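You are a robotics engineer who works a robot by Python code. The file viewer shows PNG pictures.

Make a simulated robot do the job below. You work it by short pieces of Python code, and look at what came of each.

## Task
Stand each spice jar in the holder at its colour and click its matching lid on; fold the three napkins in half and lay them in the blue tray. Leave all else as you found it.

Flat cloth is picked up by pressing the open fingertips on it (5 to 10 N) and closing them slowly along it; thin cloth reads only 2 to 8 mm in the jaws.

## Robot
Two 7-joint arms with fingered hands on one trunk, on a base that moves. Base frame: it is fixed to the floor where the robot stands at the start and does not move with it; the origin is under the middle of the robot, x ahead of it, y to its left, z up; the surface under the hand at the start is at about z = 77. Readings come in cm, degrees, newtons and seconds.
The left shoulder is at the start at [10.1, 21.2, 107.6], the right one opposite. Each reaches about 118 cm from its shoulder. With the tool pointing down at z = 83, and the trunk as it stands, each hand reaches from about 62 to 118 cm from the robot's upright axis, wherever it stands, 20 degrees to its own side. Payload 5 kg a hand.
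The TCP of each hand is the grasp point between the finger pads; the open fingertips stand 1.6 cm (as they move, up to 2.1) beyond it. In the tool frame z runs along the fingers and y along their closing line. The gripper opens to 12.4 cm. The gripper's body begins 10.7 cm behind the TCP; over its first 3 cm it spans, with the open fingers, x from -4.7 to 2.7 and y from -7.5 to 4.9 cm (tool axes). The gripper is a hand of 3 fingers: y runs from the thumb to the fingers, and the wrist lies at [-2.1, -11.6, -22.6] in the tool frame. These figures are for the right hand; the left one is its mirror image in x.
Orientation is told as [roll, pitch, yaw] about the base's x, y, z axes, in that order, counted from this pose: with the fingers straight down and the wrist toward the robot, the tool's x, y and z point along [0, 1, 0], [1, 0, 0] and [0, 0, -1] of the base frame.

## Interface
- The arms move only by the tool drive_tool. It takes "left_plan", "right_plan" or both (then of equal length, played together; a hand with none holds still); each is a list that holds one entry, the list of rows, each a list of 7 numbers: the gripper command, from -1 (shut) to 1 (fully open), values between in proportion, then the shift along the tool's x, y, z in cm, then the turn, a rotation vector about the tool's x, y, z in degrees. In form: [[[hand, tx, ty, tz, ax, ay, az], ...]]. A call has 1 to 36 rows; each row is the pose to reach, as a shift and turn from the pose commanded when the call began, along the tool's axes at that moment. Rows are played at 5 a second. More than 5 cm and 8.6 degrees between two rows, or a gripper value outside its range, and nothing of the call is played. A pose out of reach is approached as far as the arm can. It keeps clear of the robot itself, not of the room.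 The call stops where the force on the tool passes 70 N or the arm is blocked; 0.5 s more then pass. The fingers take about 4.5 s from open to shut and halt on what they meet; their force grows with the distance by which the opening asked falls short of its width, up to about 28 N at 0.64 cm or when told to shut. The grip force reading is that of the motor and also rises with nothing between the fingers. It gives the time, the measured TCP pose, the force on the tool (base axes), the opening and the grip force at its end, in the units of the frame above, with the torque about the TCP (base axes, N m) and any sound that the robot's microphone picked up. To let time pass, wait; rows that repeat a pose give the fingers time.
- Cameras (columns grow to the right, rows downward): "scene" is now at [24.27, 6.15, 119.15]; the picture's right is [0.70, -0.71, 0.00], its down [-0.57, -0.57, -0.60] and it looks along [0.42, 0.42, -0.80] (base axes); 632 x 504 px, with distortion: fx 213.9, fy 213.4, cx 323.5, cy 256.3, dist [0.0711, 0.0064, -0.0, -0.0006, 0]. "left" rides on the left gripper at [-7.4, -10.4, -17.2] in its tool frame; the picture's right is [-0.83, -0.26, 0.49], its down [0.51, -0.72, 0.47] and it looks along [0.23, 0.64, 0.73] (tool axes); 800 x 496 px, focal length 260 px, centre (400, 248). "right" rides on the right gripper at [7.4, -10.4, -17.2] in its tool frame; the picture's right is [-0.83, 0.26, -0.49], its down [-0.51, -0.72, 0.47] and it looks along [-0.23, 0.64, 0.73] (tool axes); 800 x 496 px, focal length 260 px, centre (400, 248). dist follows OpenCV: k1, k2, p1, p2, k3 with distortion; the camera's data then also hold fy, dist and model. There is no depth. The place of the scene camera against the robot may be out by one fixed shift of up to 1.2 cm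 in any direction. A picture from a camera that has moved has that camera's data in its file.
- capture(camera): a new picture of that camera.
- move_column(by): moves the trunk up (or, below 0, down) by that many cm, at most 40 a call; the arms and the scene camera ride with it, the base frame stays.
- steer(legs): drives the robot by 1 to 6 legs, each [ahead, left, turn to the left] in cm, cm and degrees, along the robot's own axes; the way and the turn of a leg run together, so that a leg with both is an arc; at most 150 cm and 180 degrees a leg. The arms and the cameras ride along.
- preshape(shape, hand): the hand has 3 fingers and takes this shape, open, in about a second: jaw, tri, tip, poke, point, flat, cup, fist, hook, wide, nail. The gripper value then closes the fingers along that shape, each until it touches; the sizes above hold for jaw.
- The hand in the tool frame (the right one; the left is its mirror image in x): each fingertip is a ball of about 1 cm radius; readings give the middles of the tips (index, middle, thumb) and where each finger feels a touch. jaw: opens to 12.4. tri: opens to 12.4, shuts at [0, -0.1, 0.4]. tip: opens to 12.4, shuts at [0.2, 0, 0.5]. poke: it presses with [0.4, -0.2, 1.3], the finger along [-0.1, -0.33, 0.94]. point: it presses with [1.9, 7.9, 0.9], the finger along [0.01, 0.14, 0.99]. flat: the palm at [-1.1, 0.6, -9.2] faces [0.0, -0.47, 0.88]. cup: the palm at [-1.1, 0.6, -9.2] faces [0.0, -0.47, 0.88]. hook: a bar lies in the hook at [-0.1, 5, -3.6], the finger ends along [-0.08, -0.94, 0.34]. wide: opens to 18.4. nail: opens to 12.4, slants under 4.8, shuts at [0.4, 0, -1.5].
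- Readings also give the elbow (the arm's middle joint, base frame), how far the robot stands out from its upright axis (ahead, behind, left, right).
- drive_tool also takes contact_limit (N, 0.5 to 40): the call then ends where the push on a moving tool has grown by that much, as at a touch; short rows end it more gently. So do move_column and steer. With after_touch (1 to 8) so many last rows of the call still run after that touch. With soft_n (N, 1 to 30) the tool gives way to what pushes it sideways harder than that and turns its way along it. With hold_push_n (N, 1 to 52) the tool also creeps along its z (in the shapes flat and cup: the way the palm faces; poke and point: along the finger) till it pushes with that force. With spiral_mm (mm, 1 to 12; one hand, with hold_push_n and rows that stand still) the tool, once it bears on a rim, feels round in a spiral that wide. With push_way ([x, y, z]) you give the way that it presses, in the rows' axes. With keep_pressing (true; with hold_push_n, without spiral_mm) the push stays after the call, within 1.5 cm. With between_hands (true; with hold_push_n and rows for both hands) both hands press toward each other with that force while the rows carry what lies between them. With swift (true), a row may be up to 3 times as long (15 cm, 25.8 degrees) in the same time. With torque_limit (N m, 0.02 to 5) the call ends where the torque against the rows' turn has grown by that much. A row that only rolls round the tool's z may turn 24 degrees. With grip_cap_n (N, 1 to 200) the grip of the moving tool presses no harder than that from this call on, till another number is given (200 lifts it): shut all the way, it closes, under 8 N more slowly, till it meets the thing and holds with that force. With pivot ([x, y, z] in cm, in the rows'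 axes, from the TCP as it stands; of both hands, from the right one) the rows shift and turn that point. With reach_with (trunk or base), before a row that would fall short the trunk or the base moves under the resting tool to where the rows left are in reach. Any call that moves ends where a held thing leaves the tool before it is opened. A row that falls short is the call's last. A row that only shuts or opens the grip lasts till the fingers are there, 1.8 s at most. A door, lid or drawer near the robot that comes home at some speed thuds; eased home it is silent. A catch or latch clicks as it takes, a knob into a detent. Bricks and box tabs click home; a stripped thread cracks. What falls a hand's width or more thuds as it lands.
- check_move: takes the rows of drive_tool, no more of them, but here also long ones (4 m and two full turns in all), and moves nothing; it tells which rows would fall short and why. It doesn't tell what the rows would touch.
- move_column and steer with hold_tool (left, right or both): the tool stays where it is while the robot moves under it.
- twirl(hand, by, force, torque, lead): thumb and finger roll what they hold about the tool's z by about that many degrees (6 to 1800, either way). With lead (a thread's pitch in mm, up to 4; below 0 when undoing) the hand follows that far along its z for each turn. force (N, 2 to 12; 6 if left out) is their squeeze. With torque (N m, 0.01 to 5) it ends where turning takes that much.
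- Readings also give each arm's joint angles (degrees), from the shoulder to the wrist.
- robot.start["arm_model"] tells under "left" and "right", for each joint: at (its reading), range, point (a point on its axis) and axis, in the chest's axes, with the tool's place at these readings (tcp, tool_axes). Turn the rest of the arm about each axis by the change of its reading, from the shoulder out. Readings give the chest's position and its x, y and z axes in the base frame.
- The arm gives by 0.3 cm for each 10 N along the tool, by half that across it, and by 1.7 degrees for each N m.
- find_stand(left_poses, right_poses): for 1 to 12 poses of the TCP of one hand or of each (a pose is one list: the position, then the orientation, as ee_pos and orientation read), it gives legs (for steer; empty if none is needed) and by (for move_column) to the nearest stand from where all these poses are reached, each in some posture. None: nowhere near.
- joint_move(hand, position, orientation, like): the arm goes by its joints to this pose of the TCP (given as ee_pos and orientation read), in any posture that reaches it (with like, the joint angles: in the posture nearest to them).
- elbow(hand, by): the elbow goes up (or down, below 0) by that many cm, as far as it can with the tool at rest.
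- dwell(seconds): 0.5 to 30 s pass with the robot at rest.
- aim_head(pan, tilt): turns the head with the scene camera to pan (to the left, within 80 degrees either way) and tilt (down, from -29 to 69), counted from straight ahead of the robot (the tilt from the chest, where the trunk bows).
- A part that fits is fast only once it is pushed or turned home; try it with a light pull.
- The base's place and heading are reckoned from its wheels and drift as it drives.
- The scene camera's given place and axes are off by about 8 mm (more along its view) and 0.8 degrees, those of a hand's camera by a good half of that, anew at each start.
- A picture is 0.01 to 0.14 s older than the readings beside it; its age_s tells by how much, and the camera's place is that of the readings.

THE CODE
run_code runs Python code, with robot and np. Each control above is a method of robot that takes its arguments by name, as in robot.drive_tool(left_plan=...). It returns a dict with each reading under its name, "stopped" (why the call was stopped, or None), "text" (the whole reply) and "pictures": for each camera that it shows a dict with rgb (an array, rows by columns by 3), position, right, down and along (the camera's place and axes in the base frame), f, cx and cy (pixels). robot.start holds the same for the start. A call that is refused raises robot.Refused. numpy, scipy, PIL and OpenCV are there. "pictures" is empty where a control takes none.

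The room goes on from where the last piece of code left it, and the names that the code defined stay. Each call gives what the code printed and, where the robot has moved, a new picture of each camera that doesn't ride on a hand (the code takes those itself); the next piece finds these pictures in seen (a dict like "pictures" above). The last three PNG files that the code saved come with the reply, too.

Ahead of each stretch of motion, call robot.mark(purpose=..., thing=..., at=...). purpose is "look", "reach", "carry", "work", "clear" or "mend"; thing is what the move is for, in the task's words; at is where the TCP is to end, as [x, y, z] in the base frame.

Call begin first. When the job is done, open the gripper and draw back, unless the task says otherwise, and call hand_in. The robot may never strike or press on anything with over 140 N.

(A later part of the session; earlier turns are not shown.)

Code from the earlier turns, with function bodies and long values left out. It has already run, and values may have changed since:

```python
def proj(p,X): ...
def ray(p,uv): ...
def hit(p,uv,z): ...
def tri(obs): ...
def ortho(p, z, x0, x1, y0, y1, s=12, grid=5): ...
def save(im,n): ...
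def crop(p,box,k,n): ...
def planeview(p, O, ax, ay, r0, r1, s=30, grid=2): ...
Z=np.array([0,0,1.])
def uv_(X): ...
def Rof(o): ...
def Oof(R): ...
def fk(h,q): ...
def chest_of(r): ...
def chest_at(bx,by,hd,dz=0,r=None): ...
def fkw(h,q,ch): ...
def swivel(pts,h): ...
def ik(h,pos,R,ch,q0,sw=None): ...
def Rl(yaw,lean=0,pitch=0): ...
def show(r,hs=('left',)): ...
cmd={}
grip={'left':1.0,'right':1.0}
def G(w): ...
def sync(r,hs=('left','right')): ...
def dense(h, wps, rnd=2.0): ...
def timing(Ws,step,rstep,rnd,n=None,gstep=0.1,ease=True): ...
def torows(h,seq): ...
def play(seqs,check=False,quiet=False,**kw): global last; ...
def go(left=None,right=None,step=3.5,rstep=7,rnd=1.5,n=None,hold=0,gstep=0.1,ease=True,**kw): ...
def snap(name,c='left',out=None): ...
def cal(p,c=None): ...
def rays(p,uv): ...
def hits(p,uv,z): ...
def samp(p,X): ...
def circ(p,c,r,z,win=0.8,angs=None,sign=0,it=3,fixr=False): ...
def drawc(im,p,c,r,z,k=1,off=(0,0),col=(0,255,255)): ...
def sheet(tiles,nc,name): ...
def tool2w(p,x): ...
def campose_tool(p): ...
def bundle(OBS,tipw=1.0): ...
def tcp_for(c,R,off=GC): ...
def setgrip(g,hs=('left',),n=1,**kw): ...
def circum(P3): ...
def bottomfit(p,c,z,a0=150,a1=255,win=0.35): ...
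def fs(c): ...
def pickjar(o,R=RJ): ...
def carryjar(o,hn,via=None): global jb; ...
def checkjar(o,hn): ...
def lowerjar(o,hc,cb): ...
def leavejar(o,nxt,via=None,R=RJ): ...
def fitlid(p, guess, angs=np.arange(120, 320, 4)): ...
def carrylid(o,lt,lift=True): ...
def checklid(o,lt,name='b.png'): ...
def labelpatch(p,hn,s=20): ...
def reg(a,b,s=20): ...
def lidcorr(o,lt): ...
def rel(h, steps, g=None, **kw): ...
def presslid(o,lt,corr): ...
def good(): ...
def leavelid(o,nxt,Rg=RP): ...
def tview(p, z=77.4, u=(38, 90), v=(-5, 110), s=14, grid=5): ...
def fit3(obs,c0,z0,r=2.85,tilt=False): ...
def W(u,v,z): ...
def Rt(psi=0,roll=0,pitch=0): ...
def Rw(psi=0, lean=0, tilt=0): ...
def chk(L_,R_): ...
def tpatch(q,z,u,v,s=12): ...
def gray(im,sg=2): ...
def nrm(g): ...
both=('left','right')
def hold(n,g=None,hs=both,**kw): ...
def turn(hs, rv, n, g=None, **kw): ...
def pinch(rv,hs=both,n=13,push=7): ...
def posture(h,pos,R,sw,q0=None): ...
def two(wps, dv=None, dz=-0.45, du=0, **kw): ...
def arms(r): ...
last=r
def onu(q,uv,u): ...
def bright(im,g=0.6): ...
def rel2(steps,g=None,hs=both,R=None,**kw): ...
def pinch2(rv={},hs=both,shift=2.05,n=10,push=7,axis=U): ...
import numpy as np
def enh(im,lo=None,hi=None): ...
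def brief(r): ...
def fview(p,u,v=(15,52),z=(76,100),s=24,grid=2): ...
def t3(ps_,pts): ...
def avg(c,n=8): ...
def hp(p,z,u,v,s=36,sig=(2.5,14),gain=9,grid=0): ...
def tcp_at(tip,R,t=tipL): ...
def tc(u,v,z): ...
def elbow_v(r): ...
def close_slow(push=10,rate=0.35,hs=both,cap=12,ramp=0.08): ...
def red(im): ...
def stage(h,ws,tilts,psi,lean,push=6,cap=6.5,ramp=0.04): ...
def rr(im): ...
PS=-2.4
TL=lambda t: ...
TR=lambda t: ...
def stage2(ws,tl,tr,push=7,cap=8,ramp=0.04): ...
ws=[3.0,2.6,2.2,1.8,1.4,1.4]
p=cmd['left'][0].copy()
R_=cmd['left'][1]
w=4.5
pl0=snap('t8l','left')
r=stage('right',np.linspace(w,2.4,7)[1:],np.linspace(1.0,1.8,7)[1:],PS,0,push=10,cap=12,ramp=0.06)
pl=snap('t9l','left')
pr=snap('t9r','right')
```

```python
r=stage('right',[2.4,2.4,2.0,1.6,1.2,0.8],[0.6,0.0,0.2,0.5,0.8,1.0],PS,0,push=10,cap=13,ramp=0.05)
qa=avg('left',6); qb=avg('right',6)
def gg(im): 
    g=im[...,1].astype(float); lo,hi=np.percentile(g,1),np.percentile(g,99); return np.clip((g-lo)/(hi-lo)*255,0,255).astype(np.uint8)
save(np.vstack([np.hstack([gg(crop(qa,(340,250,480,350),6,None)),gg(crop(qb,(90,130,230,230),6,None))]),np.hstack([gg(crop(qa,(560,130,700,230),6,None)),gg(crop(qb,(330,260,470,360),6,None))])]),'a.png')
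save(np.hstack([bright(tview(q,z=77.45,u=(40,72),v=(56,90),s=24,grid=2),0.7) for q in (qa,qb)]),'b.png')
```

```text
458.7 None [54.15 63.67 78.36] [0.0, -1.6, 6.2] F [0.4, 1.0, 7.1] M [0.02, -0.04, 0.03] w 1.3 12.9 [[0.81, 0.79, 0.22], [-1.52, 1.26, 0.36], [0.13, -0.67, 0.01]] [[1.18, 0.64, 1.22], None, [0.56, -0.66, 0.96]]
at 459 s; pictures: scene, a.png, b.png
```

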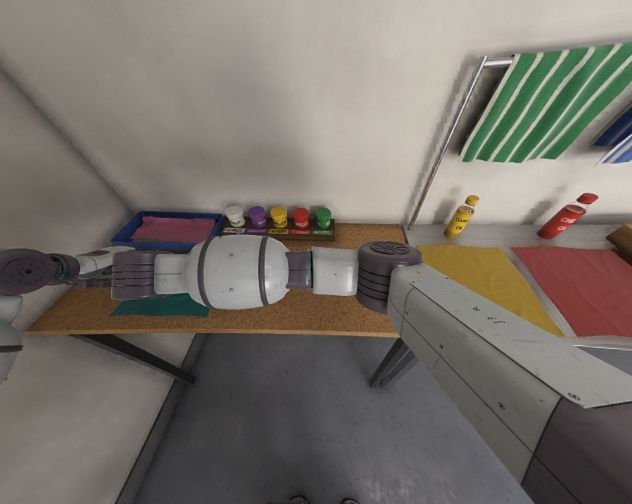

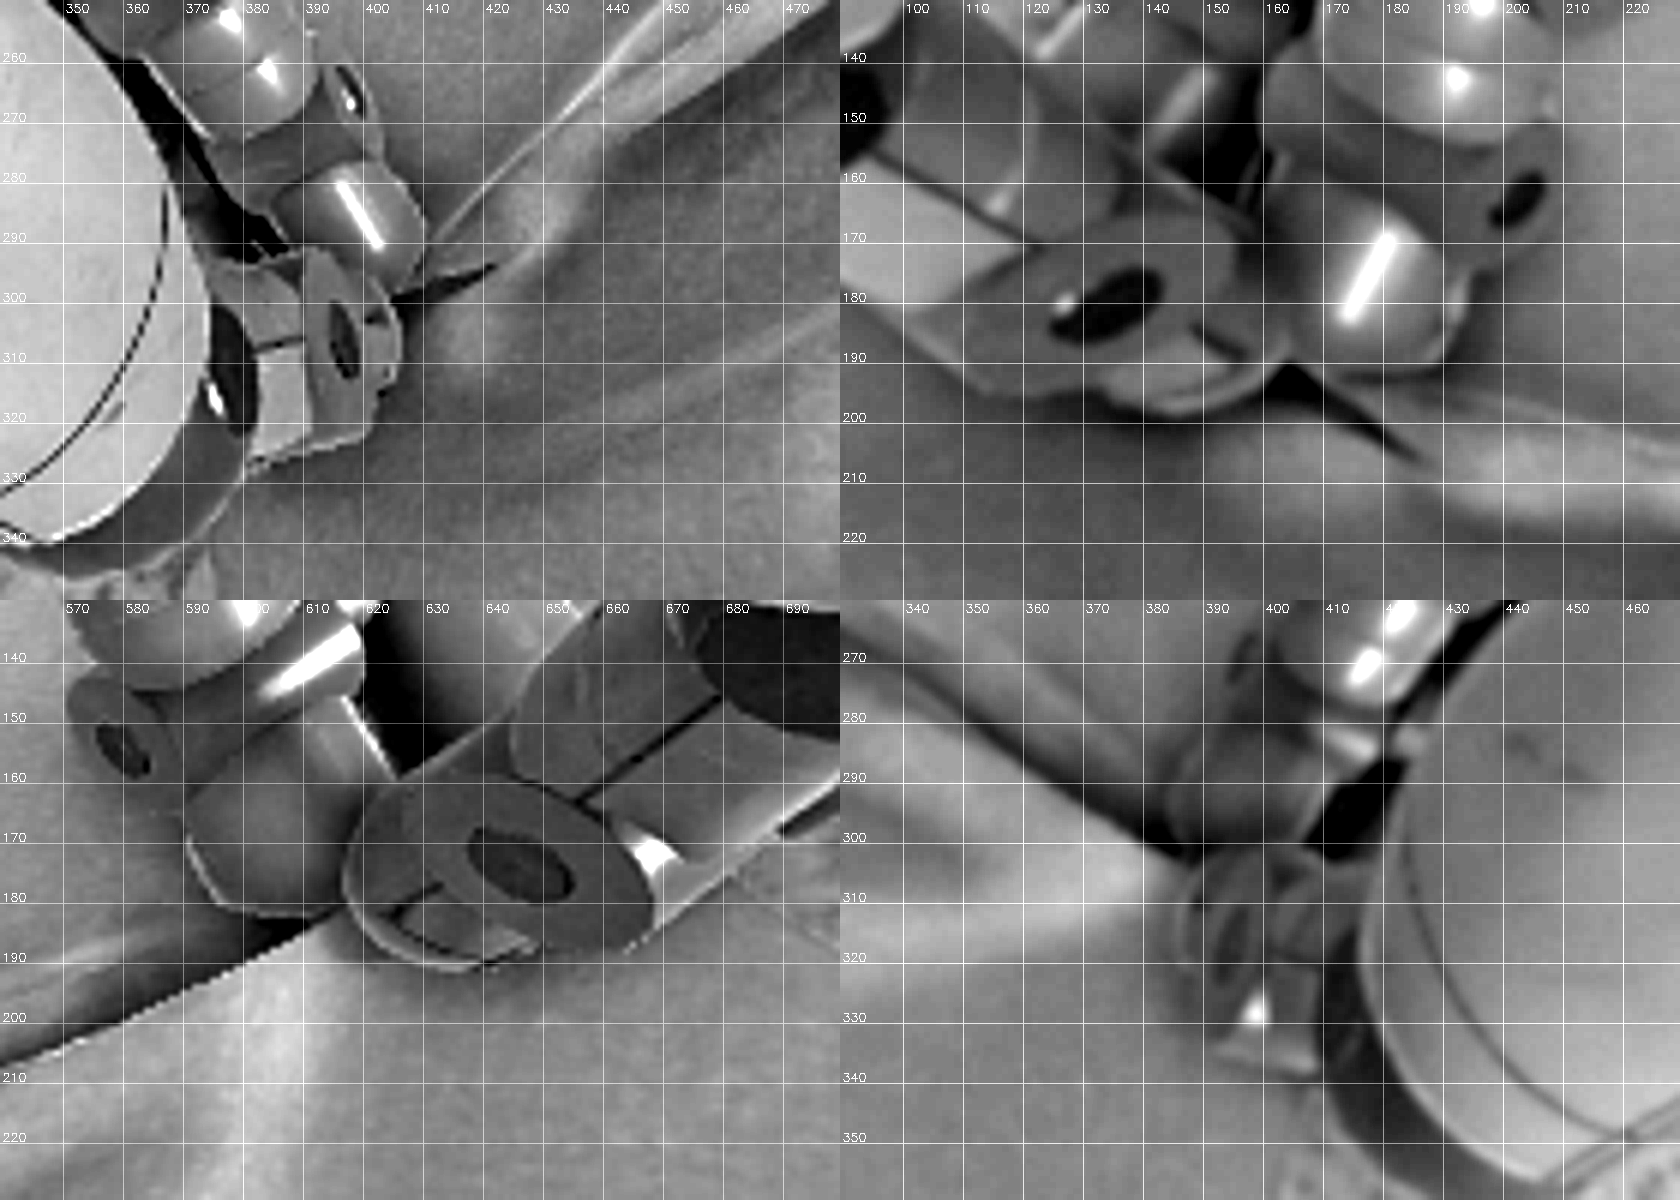

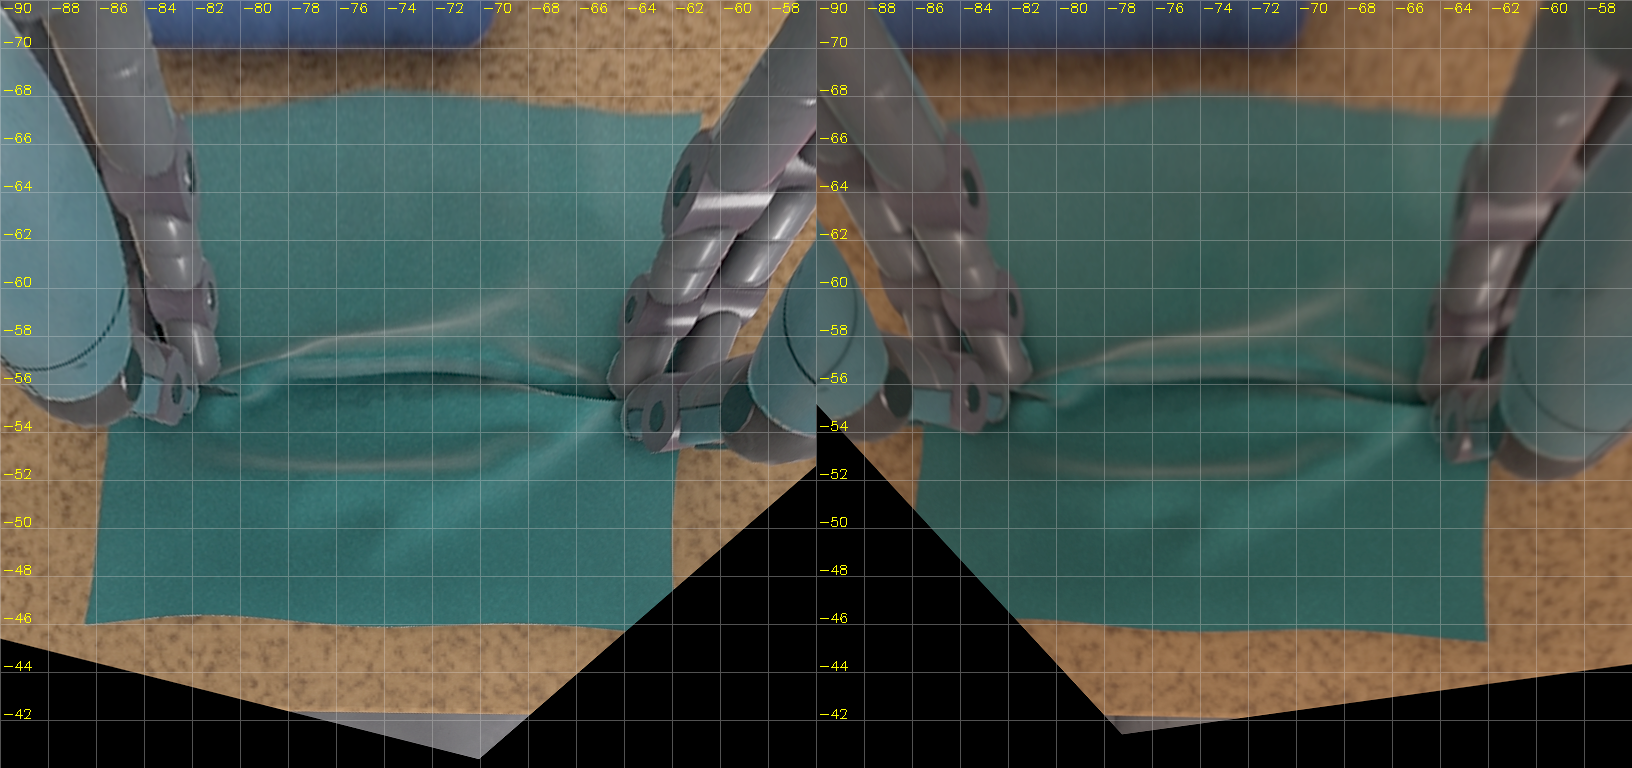

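```python
grip['right']=G(0.8); w=4.0
robot.mark(purpose='mend',thing='teal napkin',at=list(W(55.6,63.7,78.6)))
r=go(right=[(W(54.5,63.7,79.6),TR(0.2),G(1.6)),(W(55.6,63.8,80.3),TR(0.2),G(w)),(W(55.6,63.8,78.85),TR(0.2),G(w))],step=0.7,rnd=0.3,gstep=0.1,quiet=True)
r=hold(4,hs=('right',),hold_push_n=9,grip_cap_n=11,quiet=True); brief(r); print(r['right_moment'])
pl0=snap('t10l','left')
robot.mark(purpose='work',thing='teal napkin',at=list(W(55.6,63.8,78.6)))
r=stage('right',np.linspace(w,2.2,6)[1:],np.linspace(0.1,0.1,6)[1:],PS,0,push=9,cap=11,ramp=0.05)
pl=snap('t11l','left'); pr=snap('t11r','right')
save(np.hstack([bright(tview(q,z=77.45,u=(42,70),v=(56,80),s=32,grid=2),0.7) for q in (pl0,pl)]),'a.png')
```

```text
t 462.4 None
  left [55.49 82.27 78.79] F [-0.1, 0.6, 4.1] w 0.5 gf 14.2 tips [[-0.76, 0.86, 0.34], [1.54, 0.8, 0.24], [0.12, -0.32, 0.05]] touch None
  right [55.57 63.71 78.67] F [0.4, -1.2, 9.9] w 3.92 gf 0.0 tips [[0.78, 2.99, 0.56], [-1.65, 3.02, 0.47], [-0.11, -2.98, 0.35]] touch [None, None, [0.39, -3.49, 1.6]]
[-0.06, 0.39, 0.05]
463.9 None [55.73 63.76 78.46] [0.1, -0.9, 6.1] F [3.6, 0.8, 8.1] M [0.03, -0.16, -0.01] w 2.59 10.9 [[0.79, 1.77, 0.3], [-1.65, 2.07, 0.35], [0.05, -1.2, 0.02]] None
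at 464 s; pictures: scene, a.png
```

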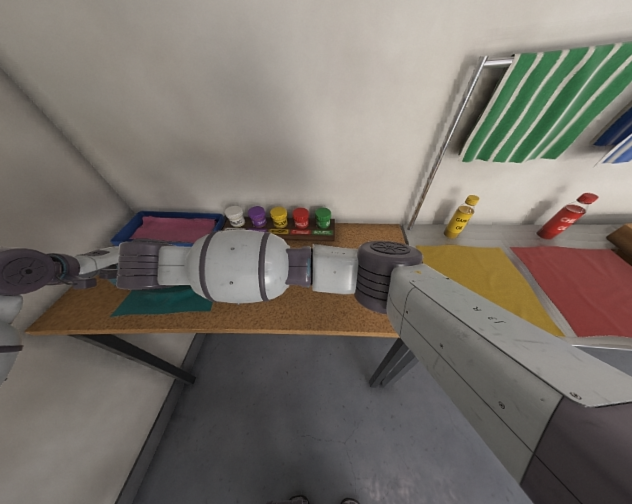

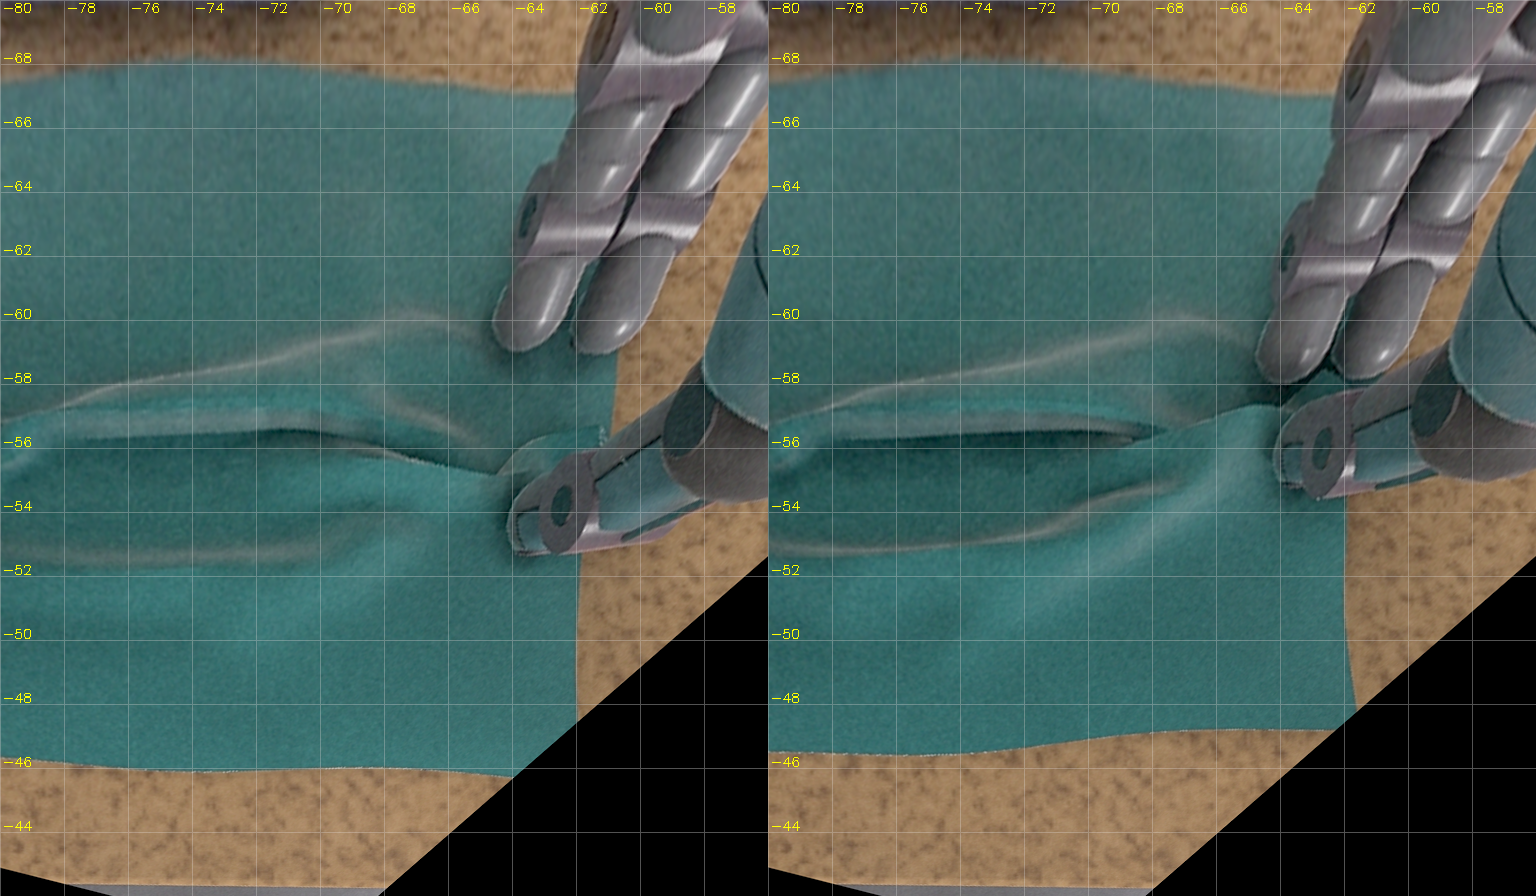

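```python
r=stage('right',[1.7,1.2,0.7,0,0],[0.1]*5,PS,0,push=7,cap=14,ramp=0.03)
robot.mark(purpose='work',thing='teal napkin',at=list(W(57,82.4,93)))
r=hold(2,g=-1,grip_cap_n=18,quiet=True); brief(r)
pl0=snap('t12l','left')
R0_=Rw(0,0,3)
r=go(left=[(W(55.5,82.3,82),TL(2)),(W(57,82.4,93),R0_)],right=[(W(55.8,63.75,81.65),TR(0.5)),(W(57,63.75,92.55),R0_)],step=1.2,rnd=0.8,quiet=True); brief(r); arms(r)
pl=snap('t13l','left'); pr=snap('t13r','right'); ps=snap('t13s','scene')
save(bright(tview(pl0,z=77.45,u=(40,72),v=(56,90),s=24,grid=2),0.7),'c.png')
save(bright(np.hstack([crop(pl,(340,130,740,420),2,None),crop(pr,(40,130,440,420),2,None)]),0.7),'b.png')
save(bright(crop(ps,(90,215,250,310),8,None),0.7),'a.png')
```

```text
465.5 None [55.8  63.72 78.52] [0.1, 0.0, 6.3] F [5.3, -0.3, 8.6] M [0.05, -0.17, -0.09] w 1.08 14.6 [[0.88, 1.37, 0.34], [-1.47, 1.24, 0.33], [0.08, -0.28, -0.03]] [[1.29, 1.21, 1.34], None, None]
t 466.4 None
  left [55.52 82.29 78.79] F [-0.6, 1.2, 4.0] w 0.4 gf 17.7 tips [[-0.89, 0.79, 0.28], [1.51, 0.68, 0.16], [0.11, -0.28, 0.04]] touch None
  right [55.81 63.72 78.57] F [5.4, -0.3, 9.8] w 0.61 gf 17.9 tips [[0.78, 1.17, 0.42], [-1.64, 0.95, 0.15], [0.02, 0.01, -0.1]] touch None
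t 467.5 stopped in row 4 (left hand): the held thing left the tool; the commanded pose is now the measured one
  left [55.59 82.32 81.96] F [-0.3, -0.1, 0.3] w 0.0 gf 7.2 tips [[-0.87, 0.97, 0.48], [1.57, 0.81, 0.54], [0.1, -0.8, 0.3]] touch None
  right [55.68 63.76 81.48] F [0.4, -0.1, -0.4] w 0.07 gf 17.6 tips [[0.92, 1.1, 0.59], [-1.45, 0.73, 0.33], [0.0, -0.1, -0.02]] touch None
left tcp [55.59 82.32 81.96] swivel 50 elbow [ 1. 85. 90.] bulge [28. 86. 98.] wrist [ 43.  85. 104.]
right tcp [55.68 63.76 81.48] swivel 66 elbow [ 44.  18. 101.] bulge [ 45.  45. 102.] wrist [ 44.  62. 104.]
at 468 s; pictures: scene, c.png, b.png, a.png
```

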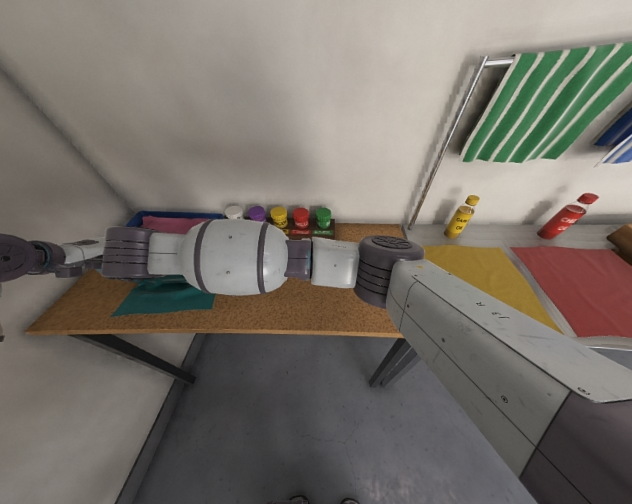

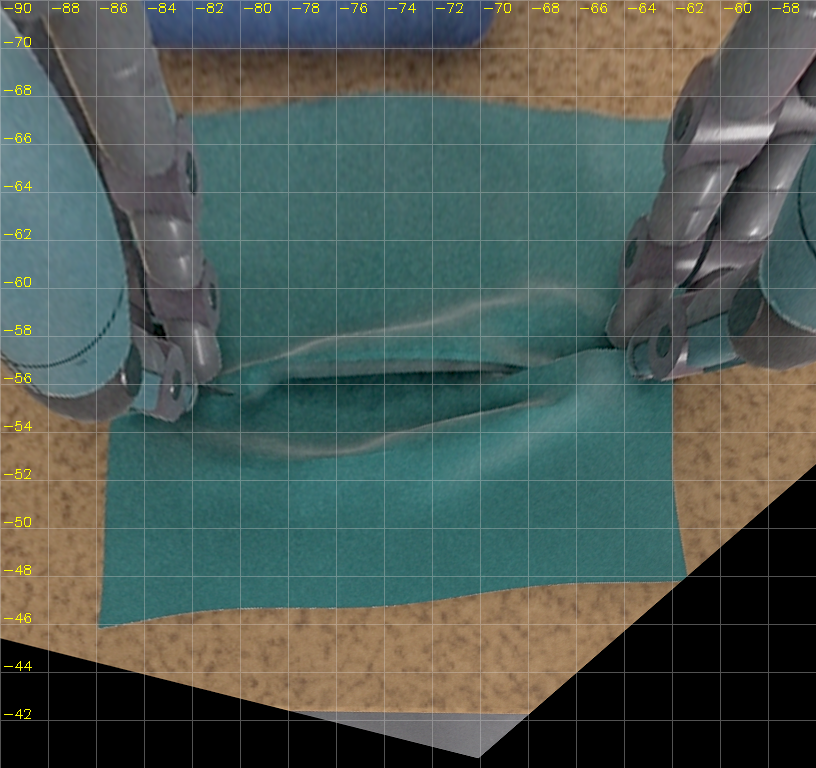

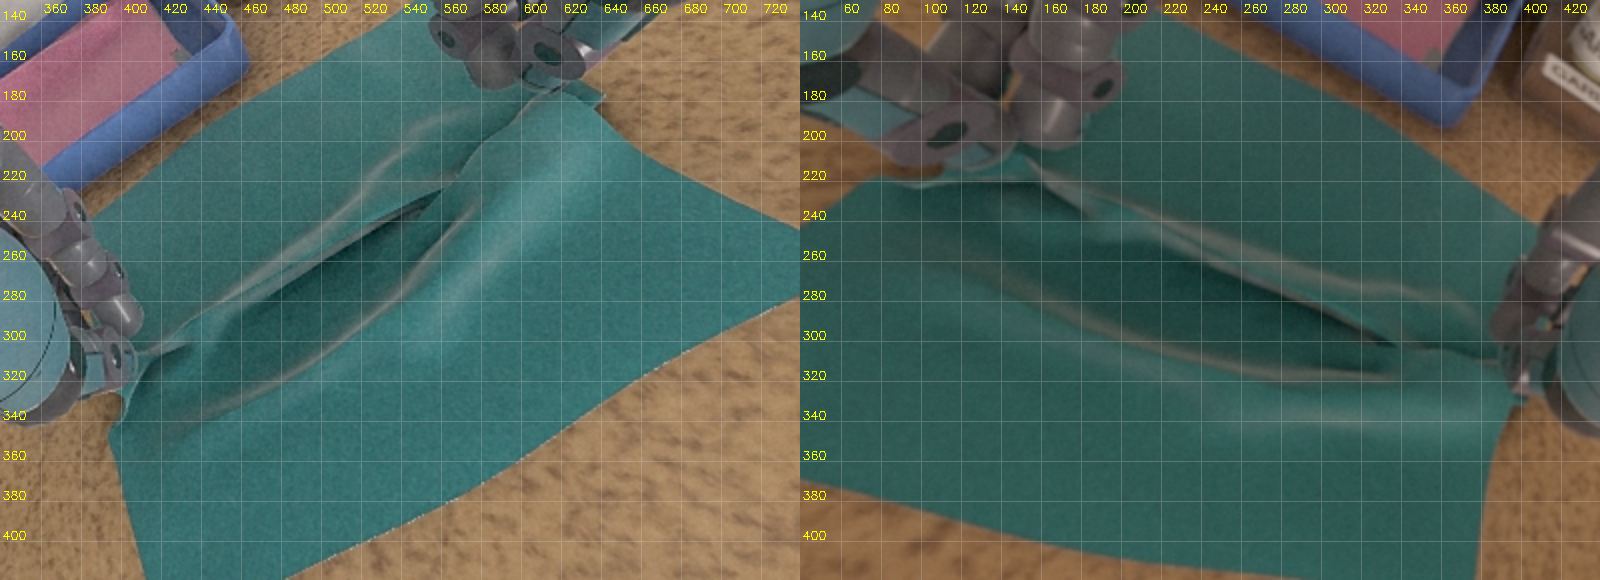

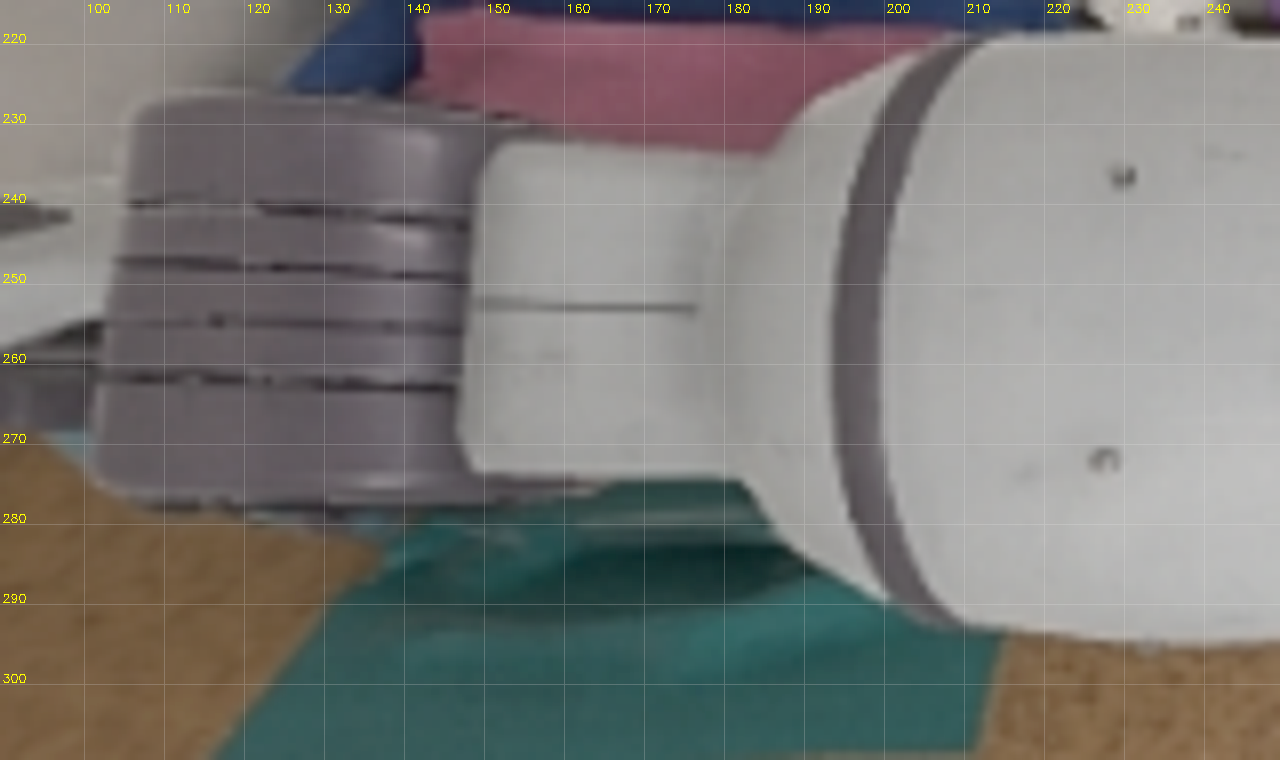

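```python
import inspect
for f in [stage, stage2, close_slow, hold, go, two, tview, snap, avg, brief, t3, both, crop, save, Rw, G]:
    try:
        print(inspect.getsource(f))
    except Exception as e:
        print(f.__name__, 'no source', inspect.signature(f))
print(grip, {k:(uv_(v[0]) if isinstance(v,(tuple,list)) else v) for k,v in cmd.items()})
```

```text
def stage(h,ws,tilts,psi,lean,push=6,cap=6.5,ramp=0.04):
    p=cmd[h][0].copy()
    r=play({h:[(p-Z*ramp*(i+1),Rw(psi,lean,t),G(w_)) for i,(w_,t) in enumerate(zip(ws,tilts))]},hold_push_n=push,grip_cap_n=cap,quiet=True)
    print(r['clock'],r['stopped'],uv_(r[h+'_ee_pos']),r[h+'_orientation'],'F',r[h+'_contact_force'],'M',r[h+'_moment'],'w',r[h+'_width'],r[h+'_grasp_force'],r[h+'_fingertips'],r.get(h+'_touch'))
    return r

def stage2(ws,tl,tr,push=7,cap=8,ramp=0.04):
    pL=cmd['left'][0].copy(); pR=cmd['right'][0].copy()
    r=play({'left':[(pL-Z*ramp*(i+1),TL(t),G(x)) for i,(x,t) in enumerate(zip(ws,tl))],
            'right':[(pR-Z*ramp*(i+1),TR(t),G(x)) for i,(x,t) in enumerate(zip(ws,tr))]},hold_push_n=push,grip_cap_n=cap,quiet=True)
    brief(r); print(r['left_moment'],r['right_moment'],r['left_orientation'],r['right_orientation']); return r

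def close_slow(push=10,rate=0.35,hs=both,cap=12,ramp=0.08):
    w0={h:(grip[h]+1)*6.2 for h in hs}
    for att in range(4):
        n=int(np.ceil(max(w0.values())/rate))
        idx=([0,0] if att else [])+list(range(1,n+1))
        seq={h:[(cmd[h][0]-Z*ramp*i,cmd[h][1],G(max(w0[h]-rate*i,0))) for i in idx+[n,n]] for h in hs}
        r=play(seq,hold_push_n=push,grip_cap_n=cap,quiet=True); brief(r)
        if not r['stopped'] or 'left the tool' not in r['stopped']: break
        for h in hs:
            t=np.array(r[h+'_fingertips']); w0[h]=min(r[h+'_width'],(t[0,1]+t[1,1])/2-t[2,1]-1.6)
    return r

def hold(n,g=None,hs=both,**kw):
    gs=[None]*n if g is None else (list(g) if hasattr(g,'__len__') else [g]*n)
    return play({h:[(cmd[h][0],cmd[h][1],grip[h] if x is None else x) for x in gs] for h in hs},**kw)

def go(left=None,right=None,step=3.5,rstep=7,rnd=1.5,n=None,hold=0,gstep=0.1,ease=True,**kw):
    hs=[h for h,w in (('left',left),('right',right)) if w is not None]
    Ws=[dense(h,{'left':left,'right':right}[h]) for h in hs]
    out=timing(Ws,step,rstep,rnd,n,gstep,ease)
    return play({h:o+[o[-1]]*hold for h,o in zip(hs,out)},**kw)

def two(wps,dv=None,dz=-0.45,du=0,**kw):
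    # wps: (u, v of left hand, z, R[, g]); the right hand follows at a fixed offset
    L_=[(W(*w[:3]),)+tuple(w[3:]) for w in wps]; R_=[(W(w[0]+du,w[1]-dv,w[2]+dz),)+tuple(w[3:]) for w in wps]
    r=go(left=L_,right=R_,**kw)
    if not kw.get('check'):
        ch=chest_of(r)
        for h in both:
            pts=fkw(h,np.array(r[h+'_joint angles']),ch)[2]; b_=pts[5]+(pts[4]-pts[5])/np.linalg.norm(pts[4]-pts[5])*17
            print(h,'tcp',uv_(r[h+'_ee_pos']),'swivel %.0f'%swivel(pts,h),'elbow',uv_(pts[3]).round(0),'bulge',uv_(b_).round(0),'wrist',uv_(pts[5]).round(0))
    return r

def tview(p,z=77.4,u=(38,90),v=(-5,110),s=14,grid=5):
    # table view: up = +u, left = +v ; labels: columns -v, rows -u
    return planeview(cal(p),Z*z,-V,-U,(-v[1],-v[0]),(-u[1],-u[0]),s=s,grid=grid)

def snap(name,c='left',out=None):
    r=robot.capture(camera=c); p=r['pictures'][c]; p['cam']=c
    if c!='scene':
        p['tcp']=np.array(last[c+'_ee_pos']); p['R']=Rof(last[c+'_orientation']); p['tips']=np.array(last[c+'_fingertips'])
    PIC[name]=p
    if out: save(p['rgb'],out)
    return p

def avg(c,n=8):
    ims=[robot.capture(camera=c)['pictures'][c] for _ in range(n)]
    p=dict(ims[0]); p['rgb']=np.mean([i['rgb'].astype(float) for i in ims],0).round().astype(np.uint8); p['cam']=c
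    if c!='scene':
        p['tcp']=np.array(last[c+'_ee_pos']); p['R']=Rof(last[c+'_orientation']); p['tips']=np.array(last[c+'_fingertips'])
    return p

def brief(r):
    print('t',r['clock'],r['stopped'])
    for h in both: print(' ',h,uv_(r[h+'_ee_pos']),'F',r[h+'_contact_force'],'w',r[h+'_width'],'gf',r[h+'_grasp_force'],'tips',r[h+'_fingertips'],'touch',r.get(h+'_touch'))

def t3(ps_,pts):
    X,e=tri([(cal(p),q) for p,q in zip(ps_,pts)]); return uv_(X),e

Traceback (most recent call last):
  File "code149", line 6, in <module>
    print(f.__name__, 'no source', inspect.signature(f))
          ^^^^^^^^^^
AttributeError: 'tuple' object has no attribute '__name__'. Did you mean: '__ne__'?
at 468 s; pictures: none, as the robot has not moved
```

```python
print(grip, {k:uv_(v[0]) for k,v in cmd.items()})
pl=avg('left',6); pr=avg('right',6); ps=avg('scene',6)
save(np.vstack([pl['rgb'],pr['rgb']]),'a.png')
save(tview(ps,z=77.5,u=(42,92),v=(55,103),s=18),'b.png')
```

```text
{'left': -1.0, 'right': -1.0} {'left': array([55.59, 82.32, 81.96]), 'right': array([55.68, 63.76, 81.48])}
at 468 s; pictures: a.png, b.png
```

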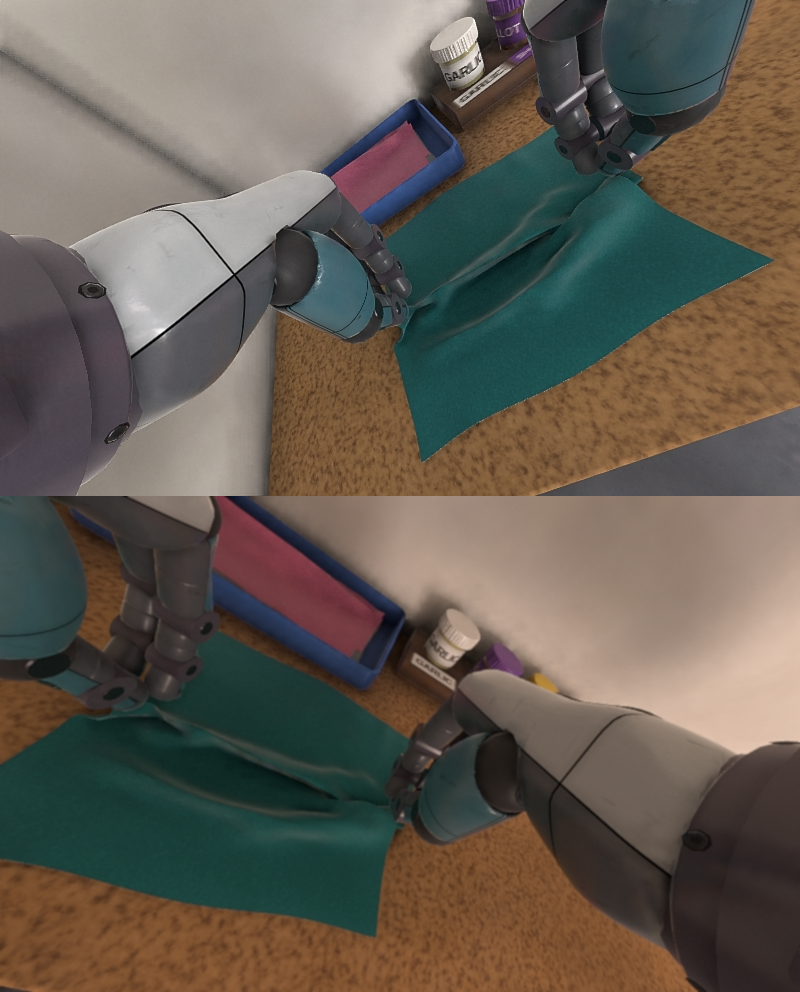

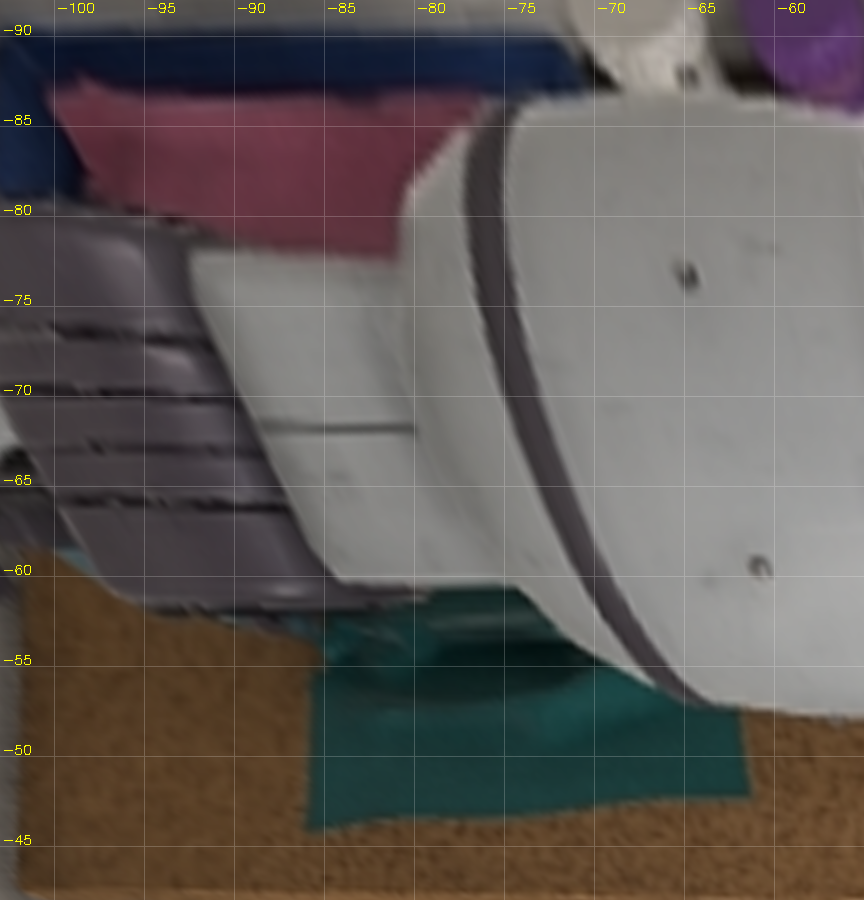

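```python
pl2=dict(pl); pl2['rgb']=bright(pl['rgb']); pr2=dict(pr); pr2['rgb']=bright(pr['rgb'])
a=crop(pl2,(350,260,480,370),6,None); b=crop(pl2,(530,120,660,230),6,None)
c=crop(pr2,(80,150,210,260),6,None); d=crop(pr2,(330,250,460,360),6,None)
save(np.vstack([np.hstack([a,b]),np.hstack([c,d])]),'a.png')
save(np.hstack([bright(tview(pl,z=77.5,u=(42,72),v=(57,90),s=24)),bright(tview(pr,z=77.5,u=(42,72),v=(57,90),s=24))]),'b.png')
brief(last)
```

```text
t 467.5 stopped in row 4 (left hand): the held thing left the tool; the commanded pose is now the measured one
  left [55.59 82.32 81.96] F [-0.3, -0.1, 0.3] w 0.0 gf 7.2 tips [[-0.87, 0.97, 0.48], [1.57, 0.81, 0.54], [0.1, -0.8, 0.3]] touch None
  right [55.68 63.76 81.48] F [0.4, -0.1, -0.4] w 0.07 gf 17.6 tips [[0.92, 1.1, 0.59], [-1.45, 0.73, 0.33], [0.0, -0.1, -0.02]] touch None
at 468 s; pictures: a.png, b.png
```

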